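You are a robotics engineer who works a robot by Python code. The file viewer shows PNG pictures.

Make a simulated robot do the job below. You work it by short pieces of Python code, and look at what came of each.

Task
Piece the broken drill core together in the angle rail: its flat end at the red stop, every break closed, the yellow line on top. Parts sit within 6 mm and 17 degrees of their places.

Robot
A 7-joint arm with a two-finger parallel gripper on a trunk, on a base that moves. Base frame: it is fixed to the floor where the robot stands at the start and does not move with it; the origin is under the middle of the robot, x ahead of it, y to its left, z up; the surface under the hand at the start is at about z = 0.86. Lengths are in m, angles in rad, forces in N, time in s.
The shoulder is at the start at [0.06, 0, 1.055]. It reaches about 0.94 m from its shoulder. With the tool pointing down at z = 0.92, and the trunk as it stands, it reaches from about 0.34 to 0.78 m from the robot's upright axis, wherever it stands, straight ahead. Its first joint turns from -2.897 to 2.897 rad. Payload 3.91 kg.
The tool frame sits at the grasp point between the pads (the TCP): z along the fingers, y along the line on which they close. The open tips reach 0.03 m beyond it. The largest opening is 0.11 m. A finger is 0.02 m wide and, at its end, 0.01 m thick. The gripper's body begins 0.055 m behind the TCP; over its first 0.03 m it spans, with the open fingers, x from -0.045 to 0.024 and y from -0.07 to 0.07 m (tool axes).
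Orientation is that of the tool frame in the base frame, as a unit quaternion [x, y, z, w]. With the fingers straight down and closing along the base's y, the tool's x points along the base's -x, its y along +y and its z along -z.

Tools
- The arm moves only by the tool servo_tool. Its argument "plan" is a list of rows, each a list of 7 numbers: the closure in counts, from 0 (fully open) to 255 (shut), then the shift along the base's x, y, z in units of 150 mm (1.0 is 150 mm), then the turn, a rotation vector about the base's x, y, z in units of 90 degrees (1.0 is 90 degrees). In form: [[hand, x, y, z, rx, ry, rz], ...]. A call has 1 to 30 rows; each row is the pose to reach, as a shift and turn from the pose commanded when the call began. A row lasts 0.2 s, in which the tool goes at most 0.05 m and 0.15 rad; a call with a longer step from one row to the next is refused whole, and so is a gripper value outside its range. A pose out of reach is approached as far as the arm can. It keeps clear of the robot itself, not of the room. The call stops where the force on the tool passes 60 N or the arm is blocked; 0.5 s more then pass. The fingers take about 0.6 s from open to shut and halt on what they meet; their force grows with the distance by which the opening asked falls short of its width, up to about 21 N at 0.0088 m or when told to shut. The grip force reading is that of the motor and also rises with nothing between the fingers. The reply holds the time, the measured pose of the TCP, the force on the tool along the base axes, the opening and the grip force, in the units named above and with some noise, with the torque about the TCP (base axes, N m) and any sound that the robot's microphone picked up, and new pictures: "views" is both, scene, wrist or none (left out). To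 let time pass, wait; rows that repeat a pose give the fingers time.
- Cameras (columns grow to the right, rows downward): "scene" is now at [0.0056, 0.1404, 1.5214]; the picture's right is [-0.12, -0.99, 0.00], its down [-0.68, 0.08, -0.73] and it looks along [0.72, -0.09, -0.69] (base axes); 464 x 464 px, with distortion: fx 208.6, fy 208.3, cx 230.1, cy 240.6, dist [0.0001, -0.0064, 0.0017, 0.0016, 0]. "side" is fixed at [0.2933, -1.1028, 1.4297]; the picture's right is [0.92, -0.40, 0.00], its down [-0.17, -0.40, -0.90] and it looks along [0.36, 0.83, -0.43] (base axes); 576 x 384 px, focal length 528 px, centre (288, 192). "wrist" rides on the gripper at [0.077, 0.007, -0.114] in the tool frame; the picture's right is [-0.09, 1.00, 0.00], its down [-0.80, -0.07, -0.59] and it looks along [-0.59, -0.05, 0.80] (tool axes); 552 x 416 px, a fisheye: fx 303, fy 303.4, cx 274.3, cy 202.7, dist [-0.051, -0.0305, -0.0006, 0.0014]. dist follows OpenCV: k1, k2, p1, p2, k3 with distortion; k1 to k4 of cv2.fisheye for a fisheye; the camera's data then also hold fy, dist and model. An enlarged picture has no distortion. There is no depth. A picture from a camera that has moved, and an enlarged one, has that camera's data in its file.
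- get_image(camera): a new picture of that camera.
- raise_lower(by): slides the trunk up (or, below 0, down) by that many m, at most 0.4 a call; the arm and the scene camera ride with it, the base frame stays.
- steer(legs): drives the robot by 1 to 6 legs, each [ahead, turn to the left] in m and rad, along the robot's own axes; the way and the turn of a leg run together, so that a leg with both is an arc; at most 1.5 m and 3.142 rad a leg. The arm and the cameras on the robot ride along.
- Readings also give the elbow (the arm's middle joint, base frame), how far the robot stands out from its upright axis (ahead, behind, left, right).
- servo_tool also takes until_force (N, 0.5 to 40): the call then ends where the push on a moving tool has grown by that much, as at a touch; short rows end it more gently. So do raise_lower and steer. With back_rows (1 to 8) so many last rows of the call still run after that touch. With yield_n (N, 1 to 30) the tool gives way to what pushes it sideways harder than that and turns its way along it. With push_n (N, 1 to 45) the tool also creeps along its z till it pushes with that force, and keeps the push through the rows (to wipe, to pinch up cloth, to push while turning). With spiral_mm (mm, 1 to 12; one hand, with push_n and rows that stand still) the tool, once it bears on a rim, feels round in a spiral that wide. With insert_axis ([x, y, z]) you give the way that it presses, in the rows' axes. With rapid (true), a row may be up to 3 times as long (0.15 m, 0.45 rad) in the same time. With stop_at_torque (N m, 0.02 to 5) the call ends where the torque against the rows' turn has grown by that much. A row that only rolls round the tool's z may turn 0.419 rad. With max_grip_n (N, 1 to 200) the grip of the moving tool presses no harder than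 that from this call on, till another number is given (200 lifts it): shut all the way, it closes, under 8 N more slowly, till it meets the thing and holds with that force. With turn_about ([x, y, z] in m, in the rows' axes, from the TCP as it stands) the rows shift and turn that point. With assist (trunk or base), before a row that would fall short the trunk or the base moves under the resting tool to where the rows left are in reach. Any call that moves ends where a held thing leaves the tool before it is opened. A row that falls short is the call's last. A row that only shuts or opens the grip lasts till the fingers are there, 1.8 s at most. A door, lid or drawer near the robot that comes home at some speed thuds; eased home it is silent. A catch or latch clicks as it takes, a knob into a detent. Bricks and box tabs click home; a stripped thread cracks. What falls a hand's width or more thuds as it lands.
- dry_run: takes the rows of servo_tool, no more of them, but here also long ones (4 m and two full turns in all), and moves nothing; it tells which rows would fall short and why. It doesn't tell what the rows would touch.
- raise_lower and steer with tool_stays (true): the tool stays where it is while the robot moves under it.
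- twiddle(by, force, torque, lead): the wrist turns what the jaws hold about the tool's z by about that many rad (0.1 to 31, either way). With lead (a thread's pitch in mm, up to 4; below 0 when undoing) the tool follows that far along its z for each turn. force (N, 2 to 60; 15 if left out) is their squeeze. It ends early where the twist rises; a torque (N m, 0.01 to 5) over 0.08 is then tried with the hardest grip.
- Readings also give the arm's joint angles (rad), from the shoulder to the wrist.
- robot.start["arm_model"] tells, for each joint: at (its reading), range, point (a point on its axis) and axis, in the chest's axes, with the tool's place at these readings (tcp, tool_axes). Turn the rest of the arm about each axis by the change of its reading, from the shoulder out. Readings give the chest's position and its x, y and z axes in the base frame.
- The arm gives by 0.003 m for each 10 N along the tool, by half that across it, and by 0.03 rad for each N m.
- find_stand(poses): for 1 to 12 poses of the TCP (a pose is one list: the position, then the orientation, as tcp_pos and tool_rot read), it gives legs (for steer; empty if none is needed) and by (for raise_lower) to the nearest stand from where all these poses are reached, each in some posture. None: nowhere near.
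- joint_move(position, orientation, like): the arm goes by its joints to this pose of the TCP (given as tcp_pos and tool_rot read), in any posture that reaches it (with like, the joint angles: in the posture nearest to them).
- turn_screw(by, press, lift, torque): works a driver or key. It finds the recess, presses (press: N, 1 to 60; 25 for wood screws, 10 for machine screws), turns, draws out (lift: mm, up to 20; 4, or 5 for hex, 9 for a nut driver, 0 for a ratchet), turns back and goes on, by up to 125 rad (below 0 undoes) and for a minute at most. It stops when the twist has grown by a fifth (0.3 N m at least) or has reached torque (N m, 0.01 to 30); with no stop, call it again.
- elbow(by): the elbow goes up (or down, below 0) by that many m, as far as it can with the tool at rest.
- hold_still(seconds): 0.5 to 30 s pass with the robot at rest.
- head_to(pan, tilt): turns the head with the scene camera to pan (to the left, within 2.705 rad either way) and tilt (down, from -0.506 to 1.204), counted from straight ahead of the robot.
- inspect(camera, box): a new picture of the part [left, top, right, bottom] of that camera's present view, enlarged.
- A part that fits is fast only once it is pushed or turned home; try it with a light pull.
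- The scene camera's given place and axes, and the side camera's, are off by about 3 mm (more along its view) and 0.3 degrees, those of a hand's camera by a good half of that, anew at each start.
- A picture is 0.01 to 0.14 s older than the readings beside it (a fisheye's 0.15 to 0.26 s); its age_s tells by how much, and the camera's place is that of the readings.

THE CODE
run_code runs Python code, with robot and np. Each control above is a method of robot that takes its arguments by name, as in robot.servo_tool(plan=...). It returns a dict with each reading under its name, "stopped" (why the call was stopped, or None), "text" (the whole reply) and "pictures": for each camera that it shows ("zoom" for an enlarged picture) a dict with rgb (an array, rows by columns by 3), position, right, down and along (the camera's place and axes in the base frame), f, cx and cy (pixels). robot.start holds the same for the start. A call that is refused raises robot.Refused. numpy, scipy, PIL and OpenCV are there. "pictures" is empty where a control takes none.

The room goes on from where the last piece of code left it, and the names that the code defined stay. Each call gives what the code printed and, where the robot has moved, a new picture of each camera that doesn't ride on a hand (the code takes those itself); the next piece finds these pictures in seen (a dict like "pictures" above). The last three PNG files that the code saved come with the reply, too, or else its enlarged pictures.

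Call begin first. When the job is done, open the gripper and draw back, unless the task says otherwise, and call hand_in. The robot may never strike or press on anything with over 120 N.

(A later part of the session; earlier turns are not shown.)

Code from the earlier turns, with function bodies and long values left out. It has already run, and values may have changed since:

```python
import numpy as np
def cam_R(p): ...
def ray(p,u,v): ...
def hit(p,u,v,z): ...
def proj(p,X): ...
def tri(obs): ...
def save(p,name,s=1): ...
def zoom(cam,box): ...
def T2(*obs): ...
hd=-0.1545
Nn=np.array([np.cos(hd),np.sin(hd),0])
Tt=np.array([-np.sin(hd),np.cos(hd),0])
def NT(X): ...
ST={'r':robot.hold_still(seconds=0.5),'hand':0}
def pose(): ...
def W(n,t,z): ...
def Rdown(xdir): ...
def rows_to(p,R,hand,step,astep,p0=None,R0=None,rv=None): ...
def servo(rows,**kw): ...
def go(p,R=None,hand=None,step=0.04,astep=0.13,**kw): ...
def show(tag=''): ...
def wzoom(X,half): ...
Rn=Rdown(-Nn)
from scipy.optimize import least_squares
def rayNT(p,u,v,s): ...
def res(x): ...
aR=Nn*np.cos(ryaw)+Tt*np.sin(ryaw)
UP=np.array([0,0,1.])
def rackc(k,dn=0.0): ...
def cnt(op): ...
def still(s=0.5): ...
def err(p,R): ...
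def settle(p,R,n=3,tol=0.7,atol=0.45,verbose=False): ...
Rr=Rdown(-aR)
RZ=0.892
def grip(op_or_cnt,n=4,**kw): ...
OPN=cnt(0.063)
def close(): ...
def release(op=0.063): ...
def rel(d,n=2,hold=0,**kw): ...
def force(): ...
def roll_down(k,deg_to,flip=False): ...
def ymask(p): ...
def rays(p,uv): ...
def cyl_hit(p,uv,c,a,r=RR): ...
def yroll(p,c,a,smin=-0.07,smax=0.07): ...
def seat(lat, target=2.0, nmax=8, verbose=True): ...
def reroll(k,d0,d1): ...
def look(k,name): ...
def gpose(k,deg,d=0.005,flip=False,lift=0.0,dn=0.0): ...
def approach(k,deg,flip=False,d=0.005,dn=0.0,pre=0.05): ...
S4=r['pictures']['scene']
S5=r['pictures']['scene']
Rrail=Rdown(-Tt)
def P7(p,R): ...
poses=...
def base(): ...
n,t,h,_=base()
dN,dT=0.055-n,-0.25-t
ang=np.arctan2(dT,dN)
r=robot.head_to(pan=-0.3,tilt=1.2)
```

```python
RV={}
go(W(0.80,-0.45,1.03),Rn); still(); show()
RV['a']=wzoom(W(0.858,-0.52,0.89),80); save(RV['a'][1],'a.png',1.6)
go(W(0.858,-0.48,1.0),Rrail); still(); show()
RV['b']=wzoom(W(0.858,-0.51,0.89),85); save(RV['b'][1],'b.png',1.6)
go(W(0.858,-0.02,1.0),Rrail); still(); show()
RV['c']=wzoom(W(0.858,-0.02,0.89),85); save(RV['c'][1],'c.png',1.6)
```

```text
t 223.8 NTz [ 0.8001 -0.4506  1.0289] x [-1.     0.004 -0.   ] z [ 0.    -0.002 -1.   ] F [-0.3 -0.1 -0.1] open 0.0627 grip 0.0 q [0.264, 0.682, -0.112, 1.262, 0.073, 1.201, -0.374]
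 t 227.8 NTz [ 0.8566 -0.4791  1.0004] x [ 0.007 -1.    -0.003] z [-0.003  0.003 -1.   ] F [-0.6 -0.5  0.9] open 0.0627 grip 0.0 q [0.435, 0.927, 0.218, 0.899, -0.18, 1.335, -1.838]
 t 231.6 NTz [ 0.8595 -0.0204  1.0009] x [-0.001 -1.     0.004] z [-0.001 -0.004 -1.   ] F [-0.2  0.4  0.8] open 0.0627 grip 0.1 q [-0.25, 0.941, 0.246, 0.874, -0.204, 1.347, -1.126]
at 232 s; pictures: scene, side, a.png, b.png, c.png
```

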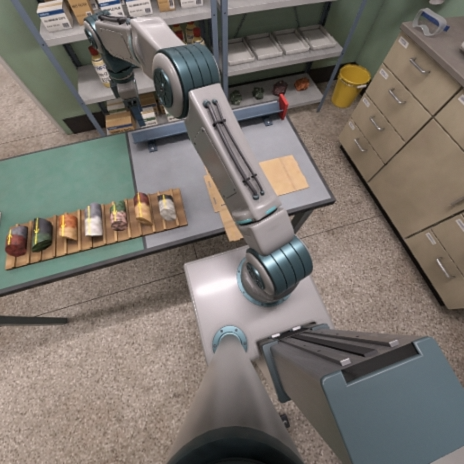

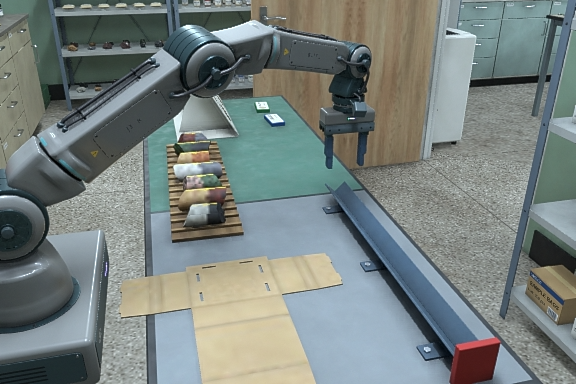

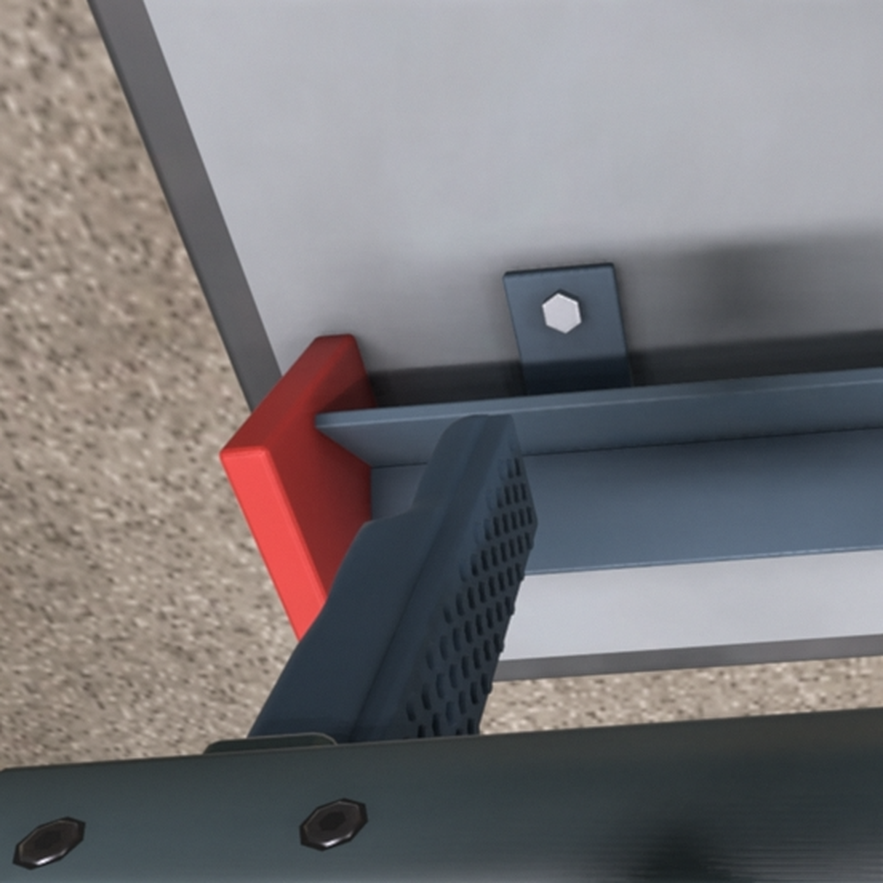

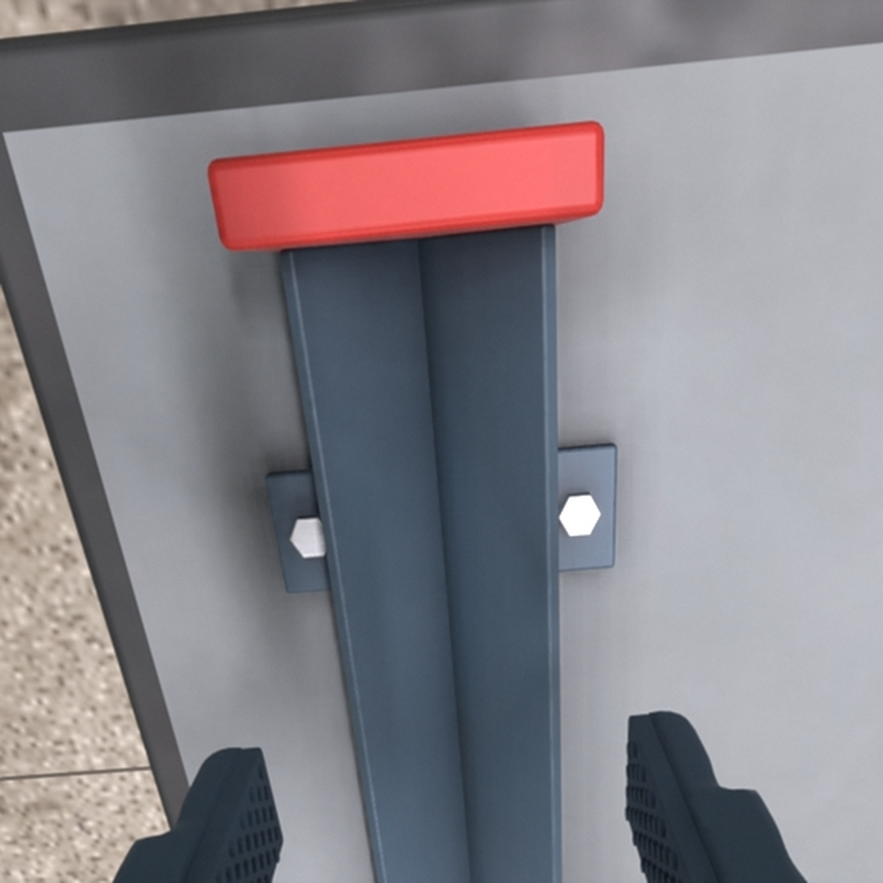

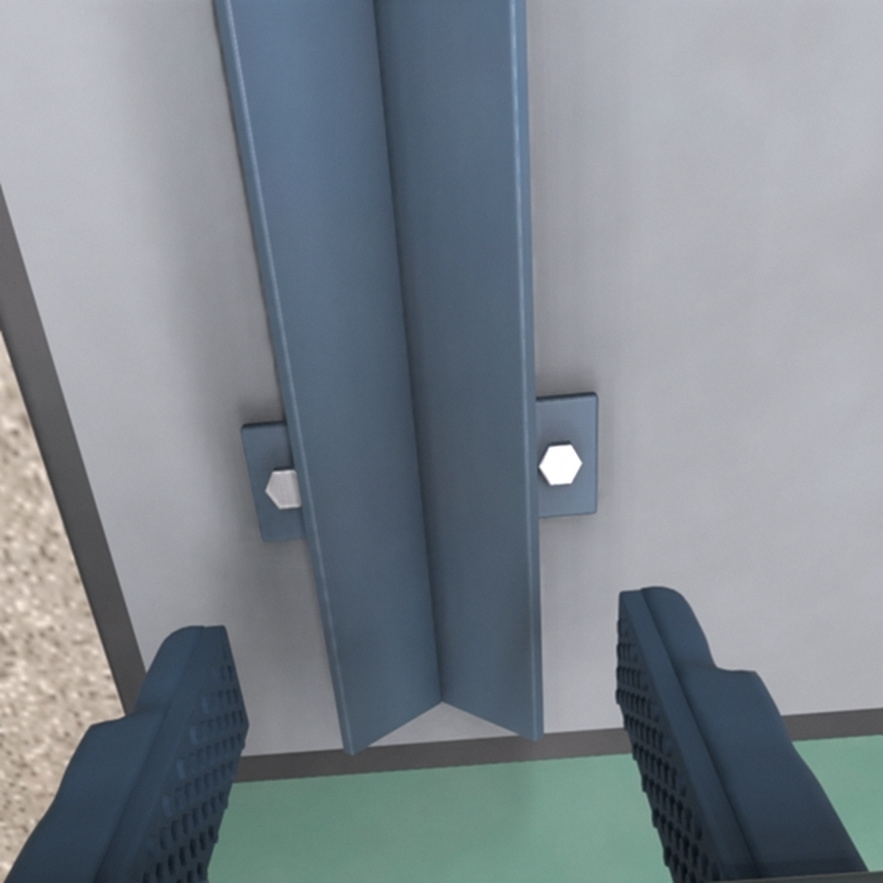

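```python
obs=[('b',1,290,253),('b',1,378,880),('b',0,418,241),('b',0,471,880),('b',-1,544,228),('b',-1,554,880),
('c',1,225,0),('c',1,353,752),('c',0,374,0),('c',0,443,701),('c',-1,512,0),('c',-1,535,738),
('a',-1,320,425),('a',-1,883,378),('a',0,372,467),('a',0,883,428),('a',1,530,573),('a',1,883,549)]
def res2(x):
    n0,yaw,za,w,ze=x; a=np.array([-np.sin(yaw),np.cos(yaw),0]); out=[]
    for vw,sd,u,v in obs:
        o,d=rayNT(RV[vw][1],u,v,1.6); n=np.cross(a,d); n/=np.linalg.norm(n)
        c=np.array([n0+sd*w,-0.5,ze if sd else za]); out.append((o-c)@n*1000)
    return out
s=least_squares(res2,[0.858,0,0.872,0.025,0.897],x_scale=0.01); print(s.x.round(4),np.round(s.fun,1))
for nm,o in {'stop near top inner':[(RV['a'][1],272,449,1.6),(RV['b'][1],603,208,1.6)],
 'stop near top outer':[(RV['a'][1],220,455,1.6),(RV['b'][1],603,122,1.6)],
 'bolt':[(RV['a'][1],562,313,1.6),(RV['b'][1],580,515,1.6)],
 'rail corner':[(RV['a'][1],317,425,1.6),(RV['b'][1],544,226,1.6)]}.items():
    X,e=T2(*o); print(nm,NT(X),e)
def hitS(p,u,v,z,s=1.6): return NT(hit(p,(u+.5)/s-.5,(v+.5)/s-.5,z))
print('open end',hitS(RV['c'][1],443,701,s.x[2]),hitS(RV['c'][1],353,752,s.x[4]),hitS(RV['c'][1],535,738,s.x[4]))
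print('stop inner',hitS(RV['b'][1],225,250,0.925),hitS(RV['b'][1],603,210,0.925), hitS(RV['a'][1],372,467,s.x[2]))
```

```text
[ 0.8605 -0.0046  0.873   0.0251  0.8962] [ 0.8 -1.1  0.   0.2  0.1  0.  -0.2  0.7 -0.4  0.3 -0.4 -0.2 -0.2  0.5
 -0.   0.  -0.1 -0.3]
stop near top inner [ 0.8271 -0.5602  0.9259] [array([1.9, 0.9]), array([ 1.7, -2.7])]
stop near top outer [ 0.8271 -0.5712  0.9276] [array([3.6, 1.5]), array([ 3.4, -5.5])]
bolt [ 0.8237 -0.4998  0.8657] [array([3. , 2.3]), array([ 2.5, -3.2])]
rail corner [ 0.8343 -0.5596  0.9006] [array([3.8, 2. ]), array([ 3.4, -5.3])]
open end [0.8627 0.0434 0.873 ] [0.8873 0.0437 0.8962] [0.8381 0.0436 0.8962]
stop inner [ 0.8911 -0.5592  0.925 ] [ 0.8275 -0.5594  0.925 ] [ 0.8602 -0.5629  0.873 ]
at 232 s; pictures: none, as the robot has not moved
```

```python
tyaw=-0.0046
aT=Tt*np.cos(tyaw)-Nn*np.sin(tyaw); nT=np.cross(aT,UP)  # along the rail, across it
RAILN=0.8592; RAILZ=0.9057
Rrail=Rdown(-aT)
def railc(t): return W(RAILN,-0.5,RAILZ)+aT*(t+0.5)
FLIP=dict(C=True,D=True,B=True,E=True,F=False,A=False,G=False)
def over(k,z=1.0):
    p,R,u=gpose(k,0,flip=FLIP[k],dn=-0.004); p=p.copy(); p[2]=z
    go(p,R,hand=OPN); still(); show('over')
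    w,zz=wzoom(rackc(k),80); print(k,yroll(zz,rackc(k),aR)); return zz
zz=over('C'); save(zz,'a.png',1.6)
```

```text
over t 235.2 NTz [0.5502 0.2857 0.9978] x [ 0.999 -0.032  0.   ] z [ 0.  0. -1.] F [0.8 0.  0. ] open 0.0627 grip 0.0 q [-0.707, 0.841, 0.6, 1.189, -0.463, 1.243, -1.815]
C [ 8.3087e+00 -3.9200e-02  3.1500e-02  1.9950e+03]
at 235 s; pictures: scene, side, a.png
```

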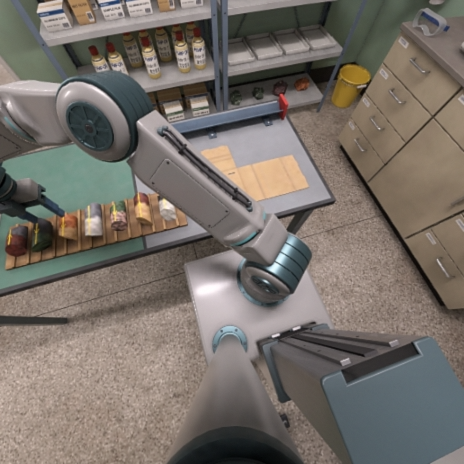

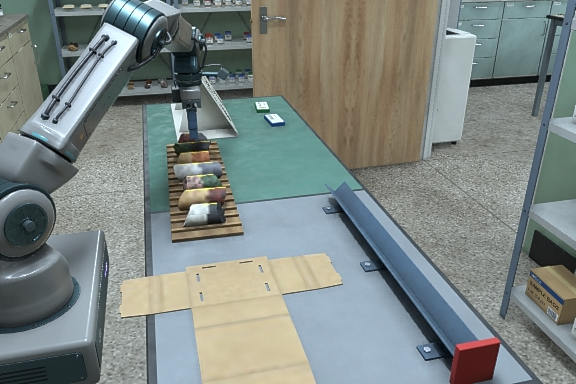

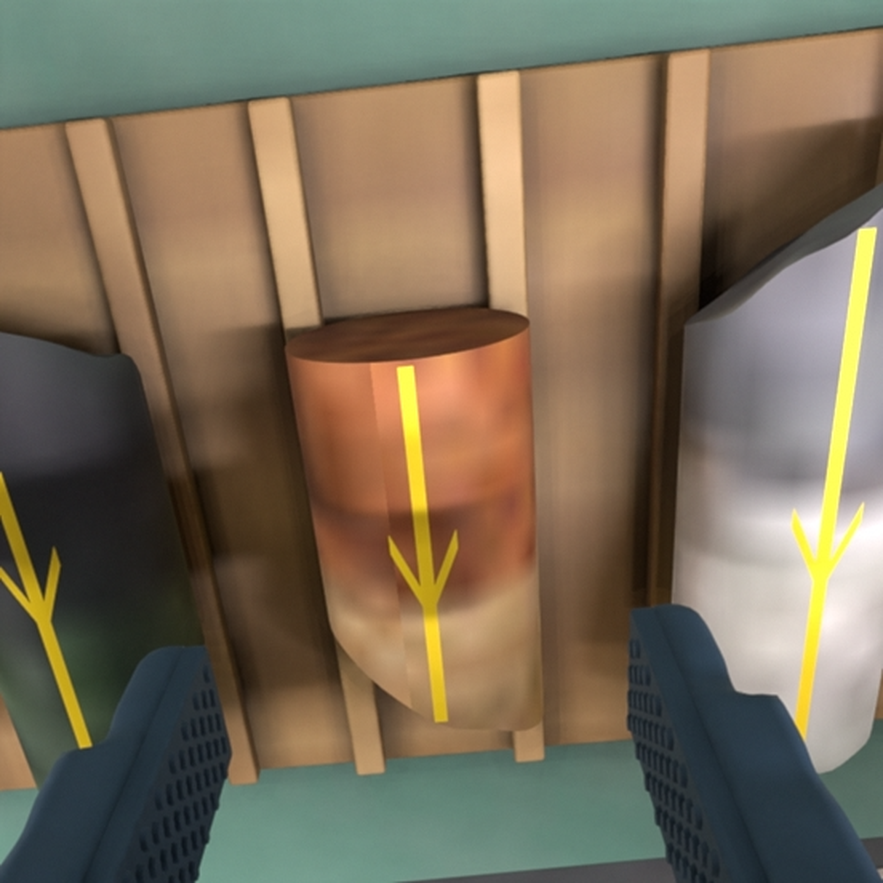

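```python
TOFF=0.0018
HELD={}
def pick(k):
    p,R,u,r=approach(k,0,flip=FLIP[k],dn=-0.004,d=0.0055,pre=0.04)
    assert not r['stopped']
    close(); still(); show('closed'); assert 0.045<ST['r']['opening']<0.050
    pg,Rg=pose(); HELD.update(k=k,h=pg[2]-RZ,s=(pg-rackc(k))@aR); print(HELD)
    rel(UP*0.012,3,1); show('lift'); print('torque',ST['r']['wrist_torque'])
    p0,_=pose(); p0[2]=0.995; go(p0,R,step=0.02); show('up')
def carry(t,z=0.995):
    p=railc(t); p[2]=z
    go(p,Rrail,step=0.035,astep=0.09); still(); show('carried')
pick('C'); carry(-0.508)
w,zz=wzoom(pose()[0]+np.array([0,0,-0.04])-aT*0.02,130); save(zz,'a.png',1.6)
save(zoom('side',[390,220,540,384]),'b.png',1.6)
```

```text
settled [ 0.7 -1.7  0.1] [ 0.09  0.35 -0.21]
down t 240.0 NTz [0.5518 0.2861 0.9164] x [ 0.999 -0.032  0.002] z [ 0.002 -0.002 -1.   ] F [-1.   0.2 -0.2] open 0.0627 grip 0.1 q [-0.717, 0.934, 0.564, 1.258, -0.506, 1.091, -1.78]
  err [ 1.  -0.1 -0.1] [-0.11 -0.12 -0.21]
closed t 242.5 NTz [0.552  0.2859 0.9166] x [ 1.    -0.026  0.002] z [ 0.002  0.004 -1.   ] F [-0.4 -0.4 -0.2] open 0.047 grip 21.2 q [-0.714, 0.932, 0.565, 1.262, -0.508, 1.086, -1.787]
{'k': 'C', 'h': np.float64(0.024599999999999955), 's': np.float64(-0.0028158247043562953)}
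lift t 243.4 NTz [0.5499 0.2864 0.9299] x [ 1.    -0.026  0.004] z [ 0.004  0.004 -1.   ] F [ 0.2  0.6 -2.5] open 0.047 grip 19.9 q [-0.712, 0.916, 0.571, 1.255, -0.501, 1.105, -1.791]
torque [0.02, 0.02, 0.0]
up t 245.0 NTz [0.5516 0.2878 0.9933] x [ 1.    -0.028  0.001] z [ 0.    -0.006 -1.   ] F [ 0.7  0.4 -3. ] open 0.047 grip 20.2 q [-0.712, 0.853, 0.599, 1.178, -0.466, 1.244, -1.819]
carried t 251.5 NTz [ 0.8593 -0.5081  0.9955] x [-0.007 -1.     0.004] z [ 0.002 -0.004 -1.   ] F [ 0.2 -0.1 -3.7] open 0.047 grip 20.6 q [0.449, 0.972, 0.169, 0.819, -0.147, 1.36, -1.885]
at 251 s; pictures: scene, side, a.png, b.png
```

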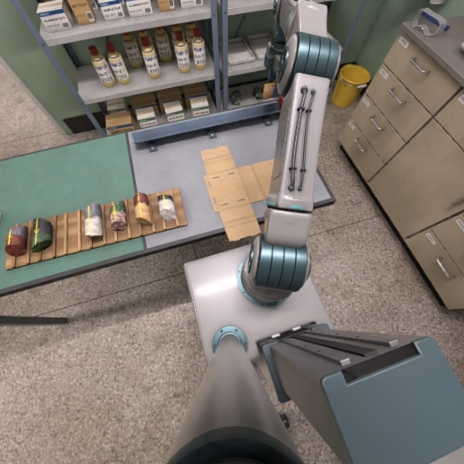

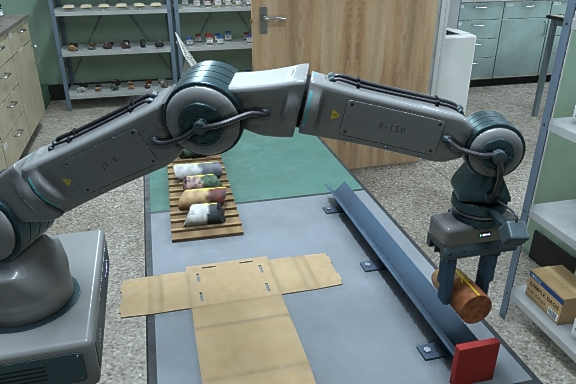

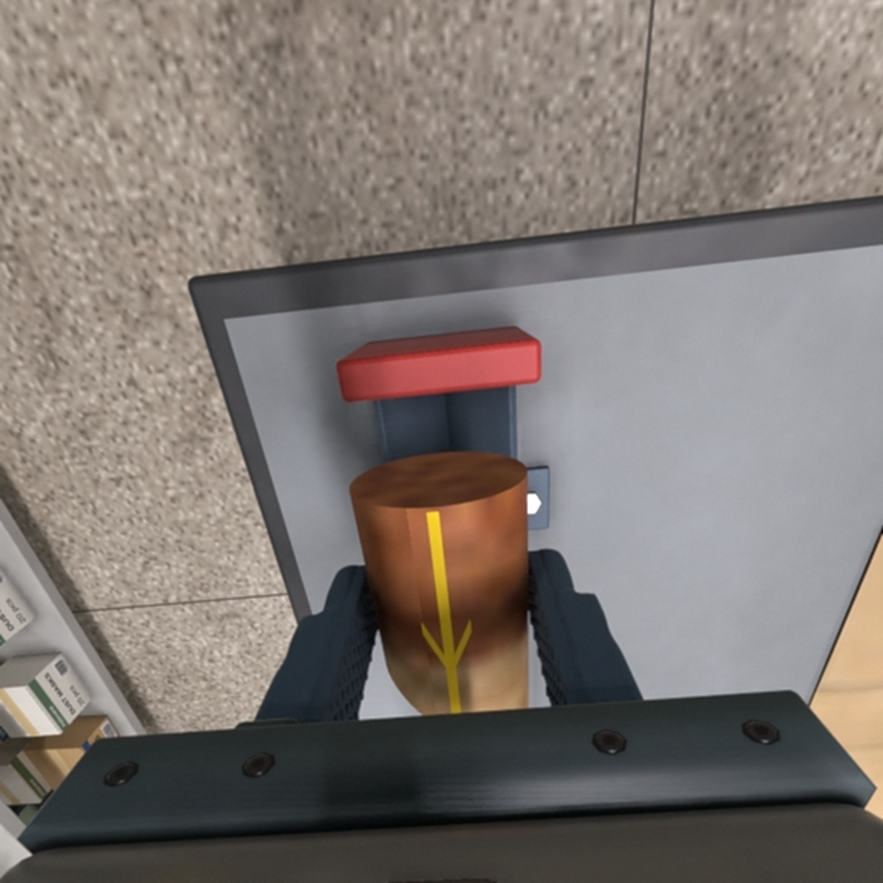

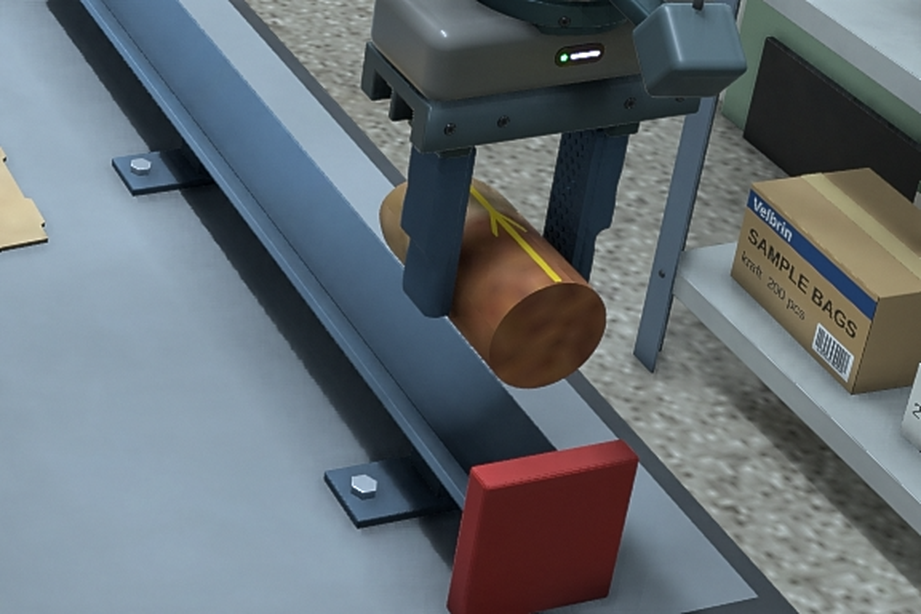

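```python
def lower(t):
    zs=RAILZ+HELD['h']; p=railc(t); p[2]=zs+0.025
    r=go(p,Rrail,step=0.012,until_force=4)
    if r['stopped']: show('early'); return False
    settle(p,Rrail,n=1,tol=1.2)
    p[2]=zs+0.007; r=go(p,Rrail,step=0.004,until_force=4)
    if r['stopped']: show('early'); return False
    p[2]=zs-0.002; p0,_=pose(); r=rel(p-p0,8,0,until_force=3.5); show('low'); print('expected z',zs)
    return True
lower(-0.508); seat(nT,target=1.0)
save(zoom('side',[410,270,520,384]),'b.png',1.6)
```

```text
settled [-1.1 -0.7  0.8] [ 0.34 -0.14 -0.13]
STOPPED: stopped in row 7: the force on the tool changed by as much as was asked; the commanded pose now lies on the row's line, as far along as the tool got
early t 255.6 NTz [ 0.8588 -0.5082  0.9406] x [-0.006 -1.     0.   ] z [ 0.  0. -1.] F [ 1.   0.6 -3.1] open 0.047 grip 20.7 q [0.452, 1.012, 0.168, 0.899, -0.152, 1.239, -1.878]
   seat [ 0.8589 -0.5082  0.9407] [ 0.1  0.1 -2.7]
   seat [ 0.859  -0.5077  0.9405] [-1.9 -0.8 -0.1]
   seat [ 0.8584 -0.5075  0.9389] [-1.1  0.   0.1]
at 258 s; pictures: scene, side, b.png
```

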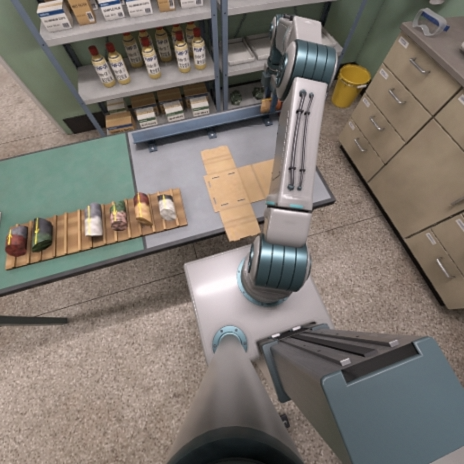

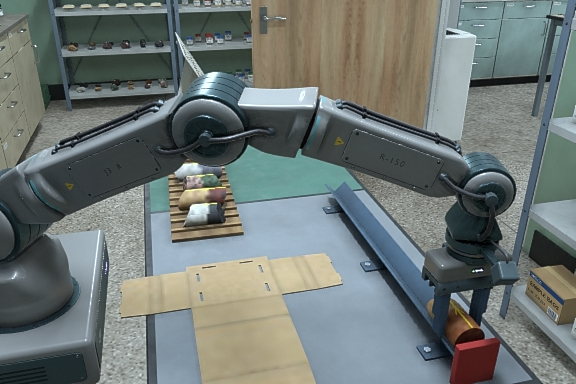

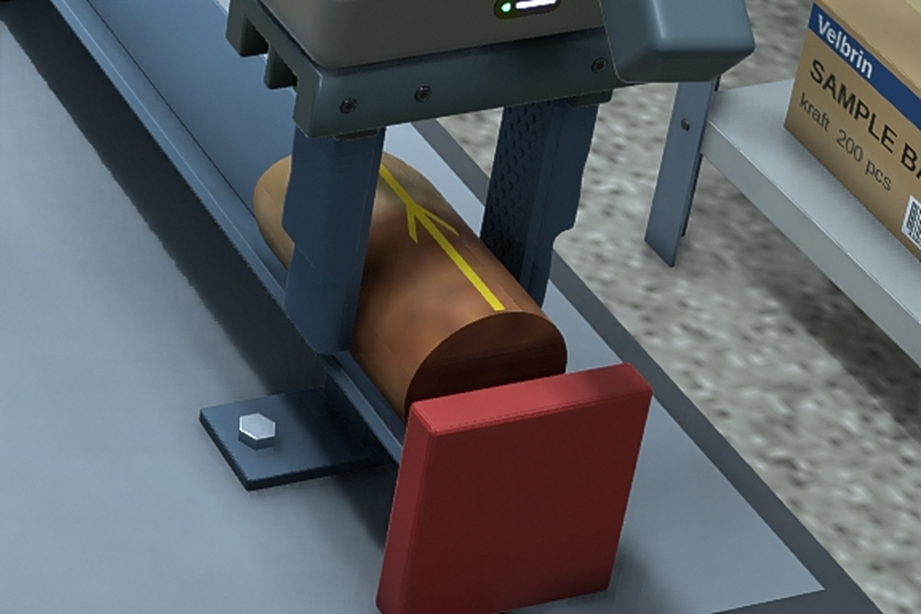

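```python
w,zz=wzoom(pose()[0]+np.array([0,0,-0.03])-aT*0.02,110); save(zz,'a.png',1.6)
for i in range(3):
    still(1.0); print(NT(pose()[0]),force().round(1),ST['r']['wrist_torque'])
    rel(-UP*0.0007,1,1)
still(1.0); print(NT(pose()[0]),force().round(1),ST['r']['wrist_torque'])
save(zoom('side',[425,305,495,352]),'b.png',1.6)
```

```text
[ 0.8584 -0.5075  0.9389] [-1.7  0.  -0.4] [0.06, -0.02, 0.03]
[ 0.8582 -0.5089  0.9391] [-2.2 -0.9  0.7] [0.07, -0.02, 0.02]
[ 0.8582 -0.5088  0.9391] [-1.9  0.1  0.6] [0.02, -0.01, 0.06]
[ 0.8581 -0.5089  0.939 ] [-3.7  0.5  4.2] [0.03, 0.01, -0.01]
at 264 s; pictures: scene, side, a.png, b.png
```

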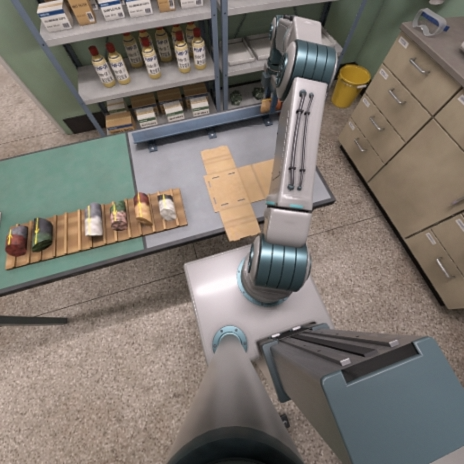

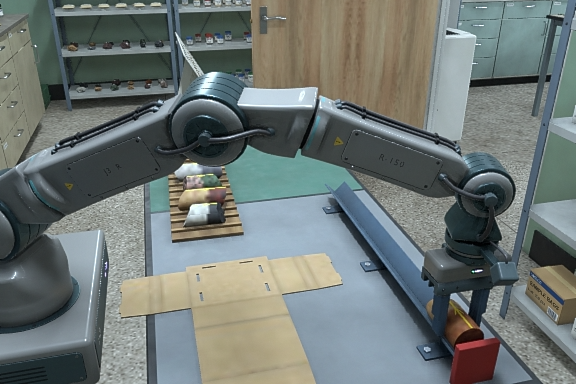

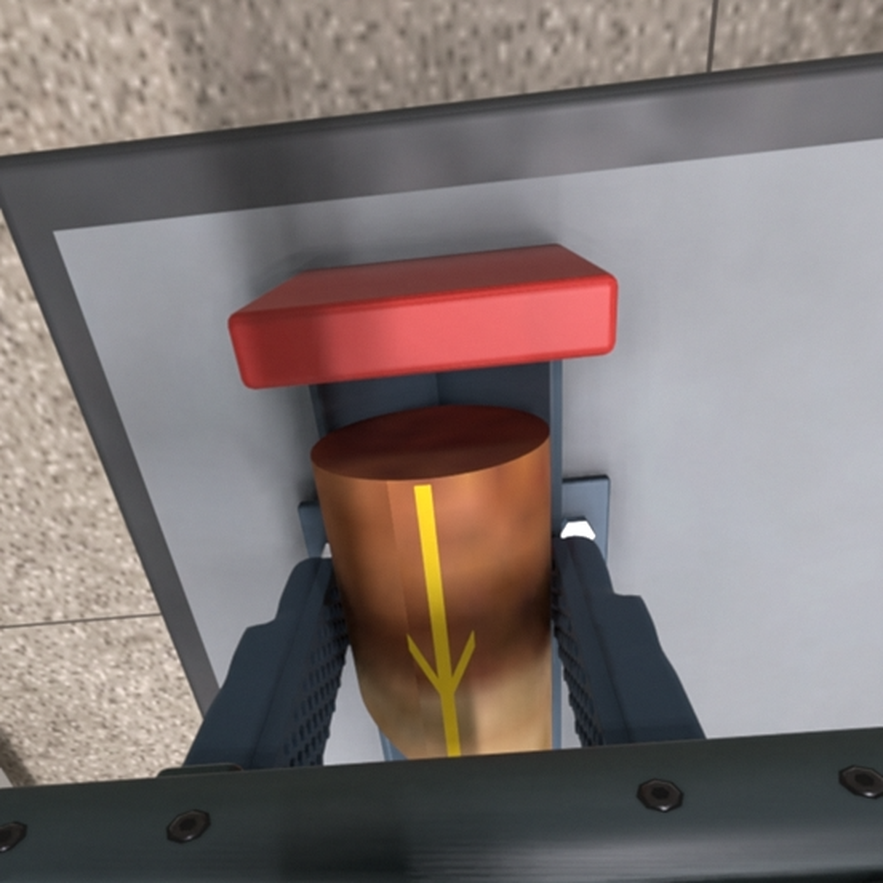

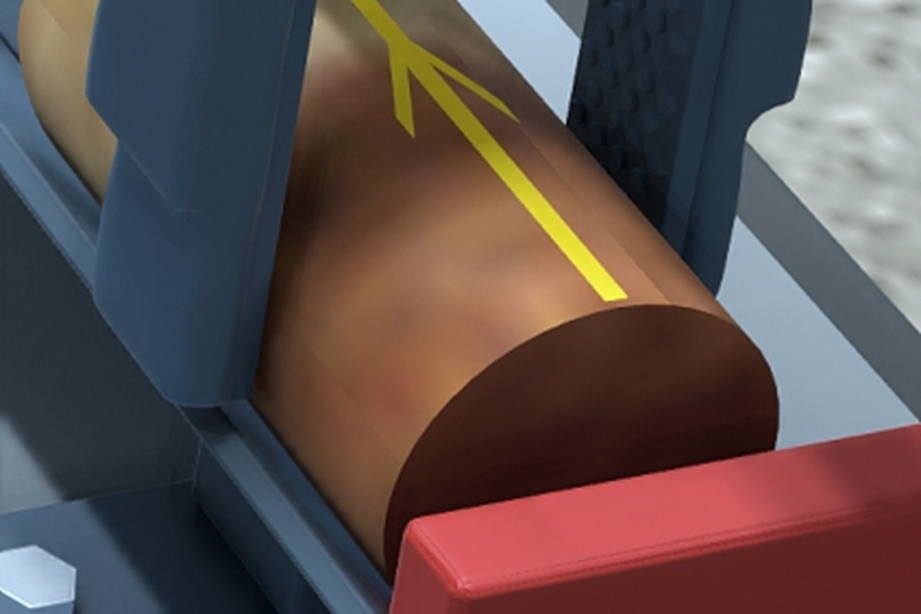

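```python
for i in range(6):
    still(1.0); F=force(); print(NT(pose()[0]),F.round(1),ST['r']['wrist_torque'])
    if F[0]>0.3 and F[2]>0.5: break
    rel(-nT*0.0008-UP*(0.0007 if F[2]<2 else 0.0),1,1)
still(1.0); print(NT(pose()[0]),force().round(1),ST['r']['wrist_torque'])
w,zz=wzoom(pose()[0]+np.array([0,0,-0.03])-aT*0.02,110); save(zz,'a.png',1.6)
```

```text
[ 0.8581 -0.5089  0.939 ] [-3.4  0.6  3.7] [0.01, -0.01, 0.03]
[ 0.8574 -0.5078  0.9391] [-2.1 -0.2  1.9] [0.05, -0.04, 0.03]
[ 0.8564 -0.508   0.9371] [-1.3 -0.3  2. ] [0.02, -0.05, 0.07]
[ 0.8563 -0.5079  0.9371] [ 1.7 -0.7  3. ] [-0.02, -0.1, 0.05]
[ 0.8563 -0.5079  0.9371] [ 1.9 -0.3  3.4] [-0.04, -0.07, 0.03]
at 270 s; pictures: scene, side, a.png
```

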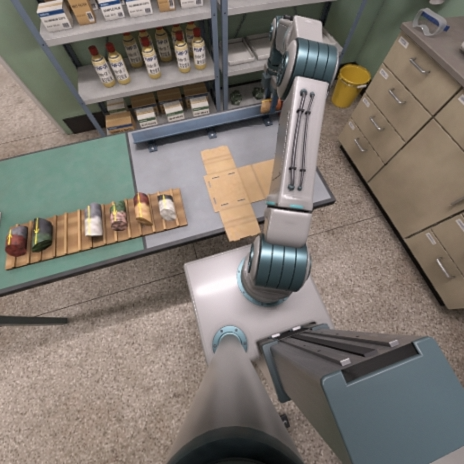

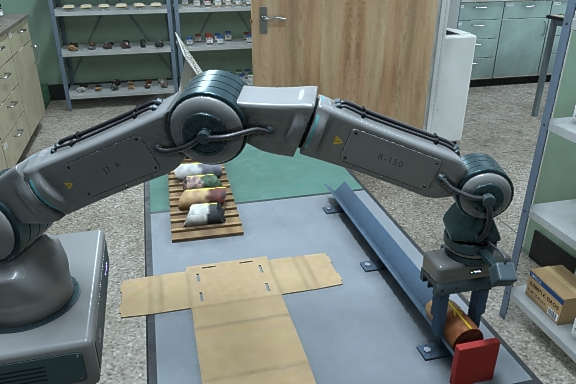

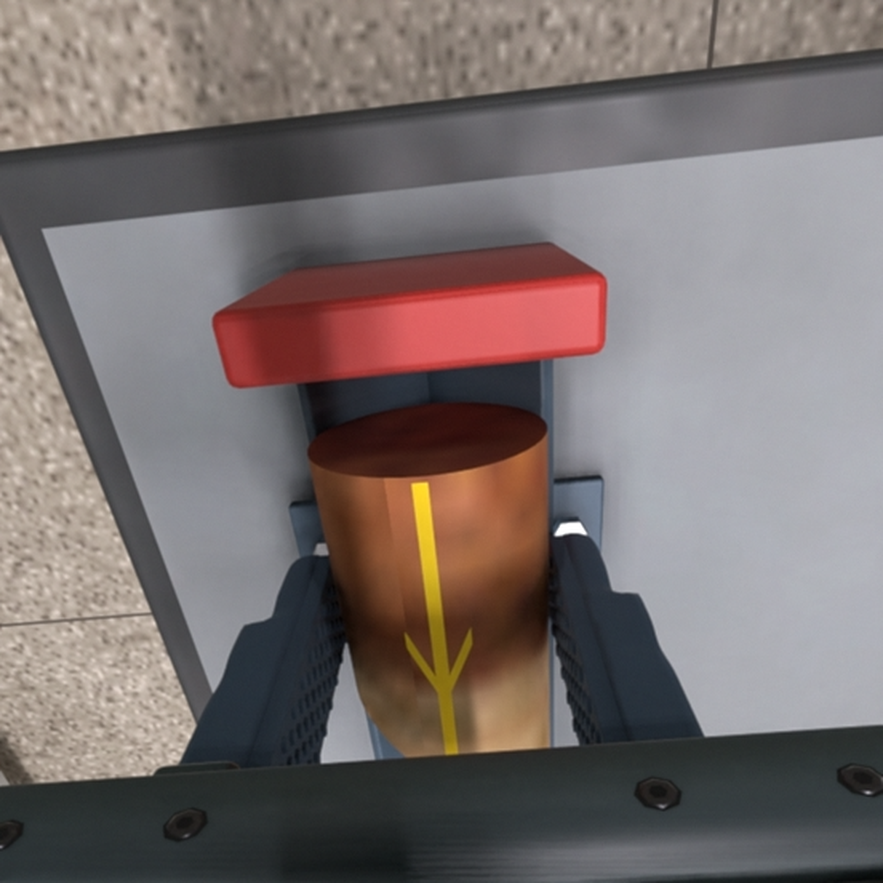

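```python
RAILN=0.8563; RAILZ=0.9125
rel(UP*0.0012+nT*0.0003,1,1); still(); print(NT(pose()[0]),force().round(1))
r=rel(-aT*0.011,6,1,until_force=6); still(); print(NT(pose()[0]),force().round(1),ST['r']['wrist_torque'])
r=rel(-aT*0.010,10,1,until_force=5); still(); print(NT(pose()[0]),force().round(1),ST['r']['wrist_torque'])
w,zz=wzoom(pose()[0]+np.array([0,0,-0.03])-aT*0.02,110); save(zz,'a.png',1.6)
```

```text
[ 0.8564 -0.5079  0.9371] [-0.1  0.1  0.4]
STOPPED: stopped in row 4: the force on the tool changed by as much as was asked; the commanded pose now lies on the row's line, as far along as the tool got
[ 0.8576 -0.5121  0.9381] [-0.  -0.6 -3. ] [-0.03, -0.06, 0.02]
STOPPED: stopped in row 6: the force on the tool changed by as much as was asked; the commanded pose now lies on the row's line, as far along as the tool got
[ 0.8565 -0.5134  0.9372] [-0.5  0.6  0.3] [0.0, -0.06, 0.06]
at 275 s; pictures: scene, side, a.png
```

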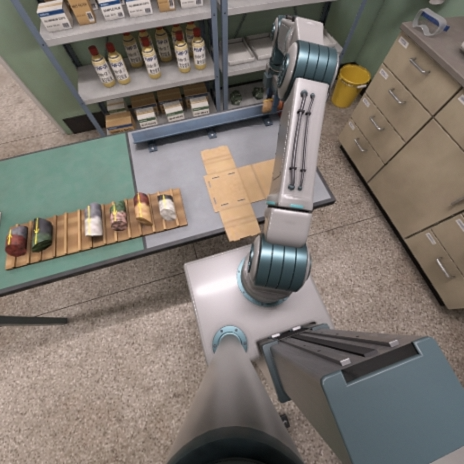

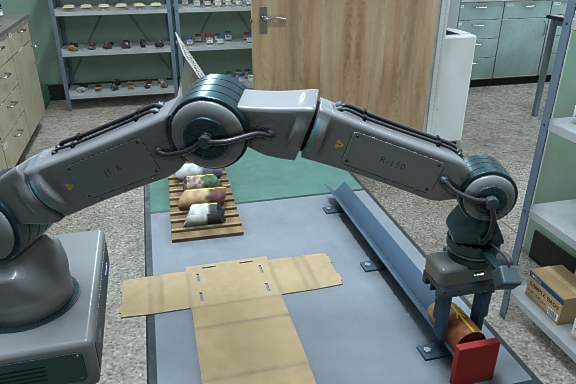

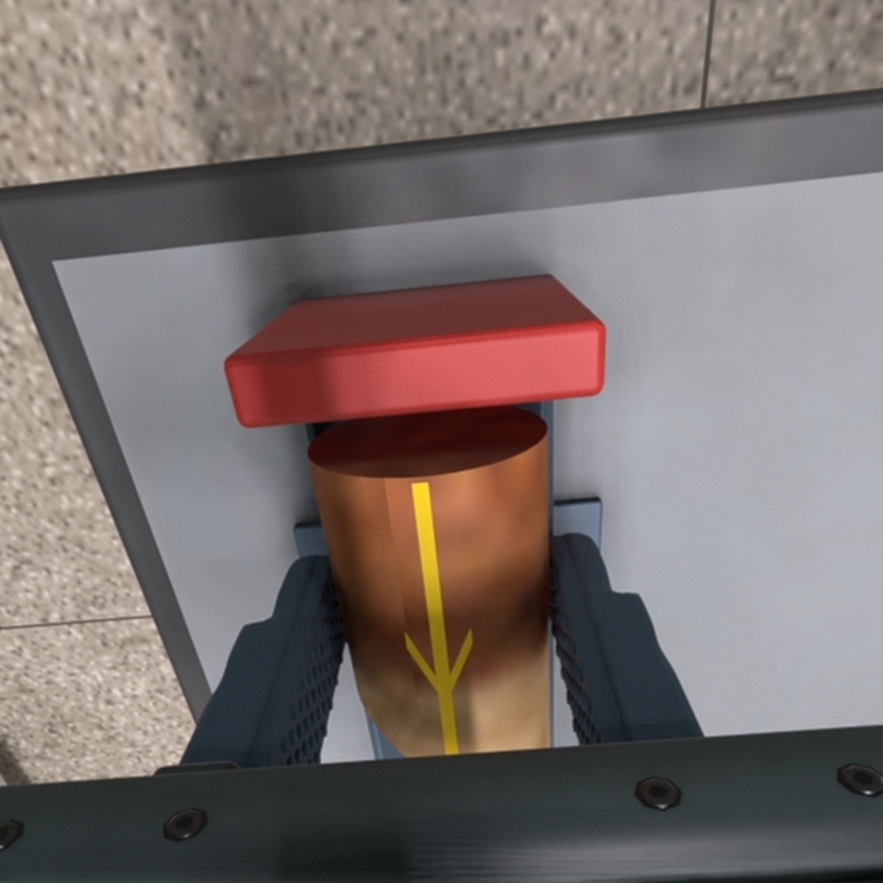

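```python
def st(tag=''):
    still(0.6); print(tag,NT(pose()[0]),force().round(1),ST['r']['wrist_torque'])
rel(UP*0.003,2,1); st('float')
r=rel(-aT*0.016,14,1,until_force=4); st('slid')
w,zz=wzoom(pose()[0]+np.array([0,0,-0.03])-aT*0.02,110); save(zz,'a.png',1.6)
```

```text
float [ 0.8574 -0.5128  0.9395] [ 0.3  0.7 -3.5] [0.0, 0.02, -0.02]
STOPPED: stopped in row 11: the force on the tool changed by as much as was asked; the commanded pose now lies on the row's line, as far along as the tool got
slid [ 0.8562 -0.5227  0.9394] [-0.8  1.4 -2.9] [0.03, -0.01, 0.04]
at 281 s; pictures: scene, side, a.png
```

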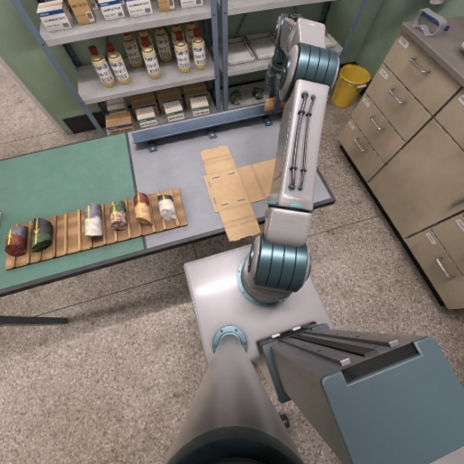

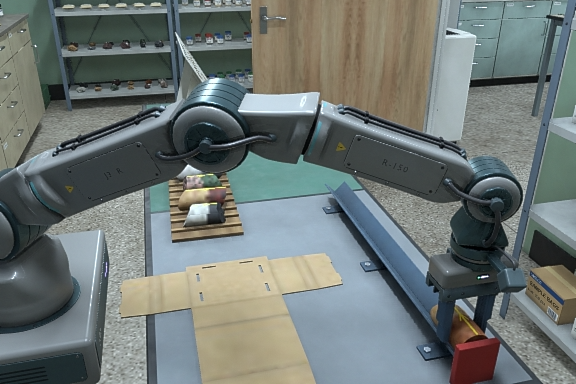

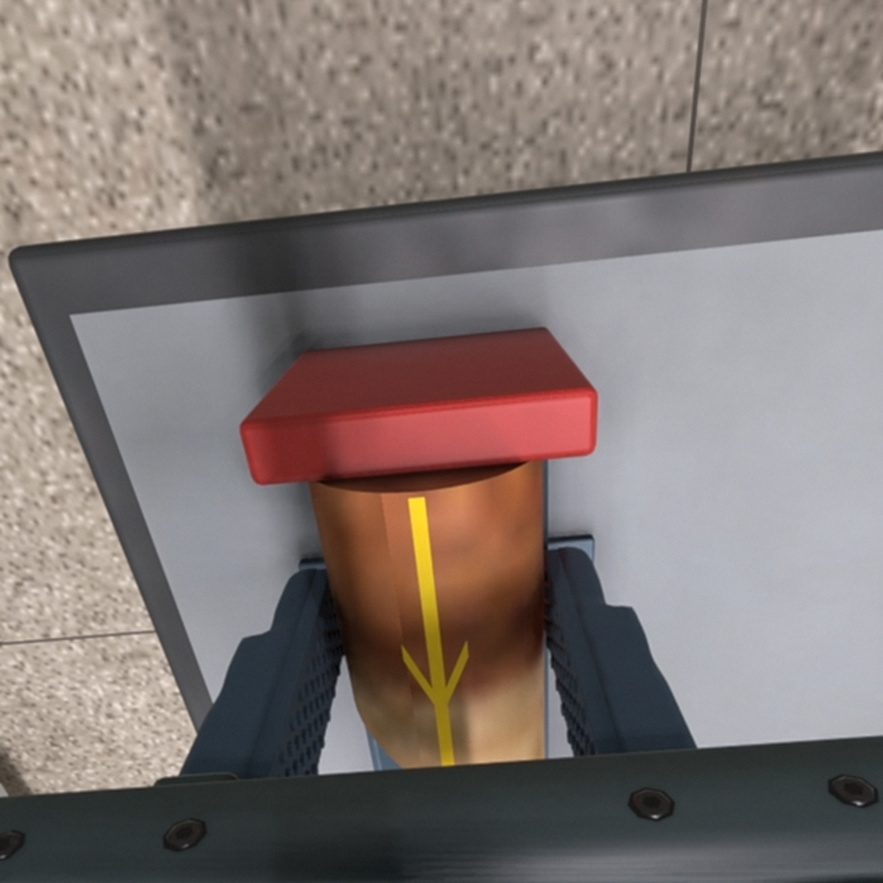

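```python
def home(fz=0.8,ft=3.0,nmax=8):
    for i in range(nmax):
        still(0.7); F=np.array(ST['r']['wrist_force']); Fn,Ft,Fz=F@nT,F@aT,F[2]
        print('   home',NT(pose()[0]),np.round([Fn,Ft,Fz],1),ST['r']['wrist_torque'])
        if abs(Fz-fz)<1.3 and abs(Fn)<1.3 and abs(Ft-ft)<1.5: return True
        d=UP*np.clip((Fz-fz)*0.00028,-0.0012,0.001)+nT*np.clip(Fn*0.00022,-0.0008,0.0008)+aT*np.clip((Ft-ft)*0.0002,-0.0008,0.0008)
        rel(d,1,1)
    return False
home()
```

```text
home [ 0.8562 -0.5227  0.9394] [-0.2  0.6 -3. ] [-0.01, 0.0, 0.0]
   home [ 0.8562 -0.5227  0.9394] [-0.8  2.6 -2.6] [-0.01, -0.01, 0.02]
   home [ 0.859  -0.5227  0.9392] [-0.8  3.5 -1.4] [-0.01, 0.02, 0.0]
   home [ 0.8569 -0.5245  0.9375] [ 0.8  2.7 -2.4] [-0.02, -0.01, 0.05]
   home [ 0.857  -0.5245  0.9374] [-0.5  3.2 -1.4] [-0.04, 0.0, 0.02]
   home [ 0.857  -0.5245  0.9374] [-0.4  2.1 -1.3] [0.01, -0.01, 0.04]
   home [ 0.857  -0.5245  0.9374] [-1.   3.5  1.2] [0.0, -0.03, 0.03]
at 289 s; pictures: scene, side
```

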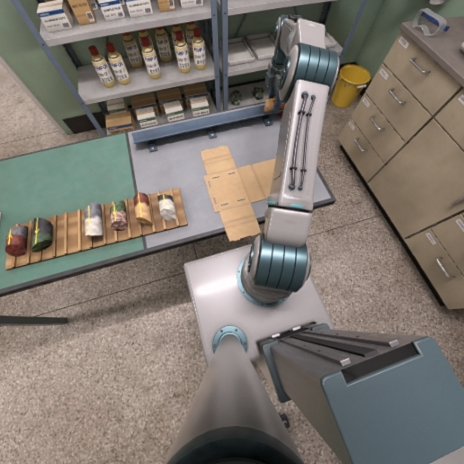

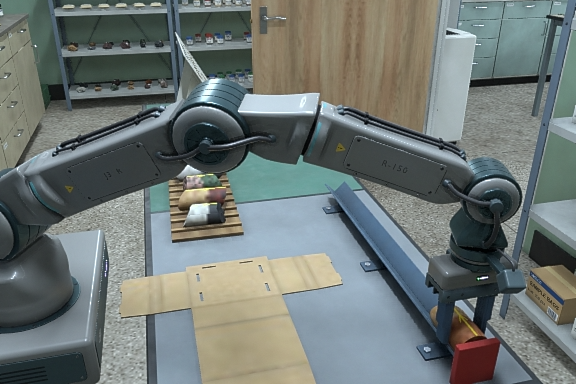

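```python
PL={}
def letgo(k):
    PL[k]=(NT(pose()[0]),dict(HELD))
    release(0.066); st('released')
    p0,_=pose(); rel(UP*0.04,4,0)
def raillook(t,name,tc=None,z=0.99,half=70):
    p=railc(t); p[2]=z; go(p,Rrail); still()
    w,zz=wzoom(railc(t-0.05 if tc is None else tc)+UP*0.015,half); save(zz,name,1.6); return zz
letgo('C')
zz=raillook(-0.483,'a.png',tc=-0.52,half=75); print(yroll(zz,railc(-0.5)+nT*0.002,aT))
u_,v_=proj(ST['r']['pictures']['scene'] if 'scene' in ST['r']['pictures'] else seen['scene'],railc(-0.53))[0]
save(zoom('side',[420,295,510,360]),'b.png',1.6)
```

```text
released [ 0.8581 -0.5237  0.9371] [ 0.8  0.3 -0.3] [-0.02, 0.01, 0.02]
[-3.9033e+00 -5.8100e-02  1.2700e-02  4.5830e+03]
at 295 s; pictures: scene, side, a.png, b.png
```

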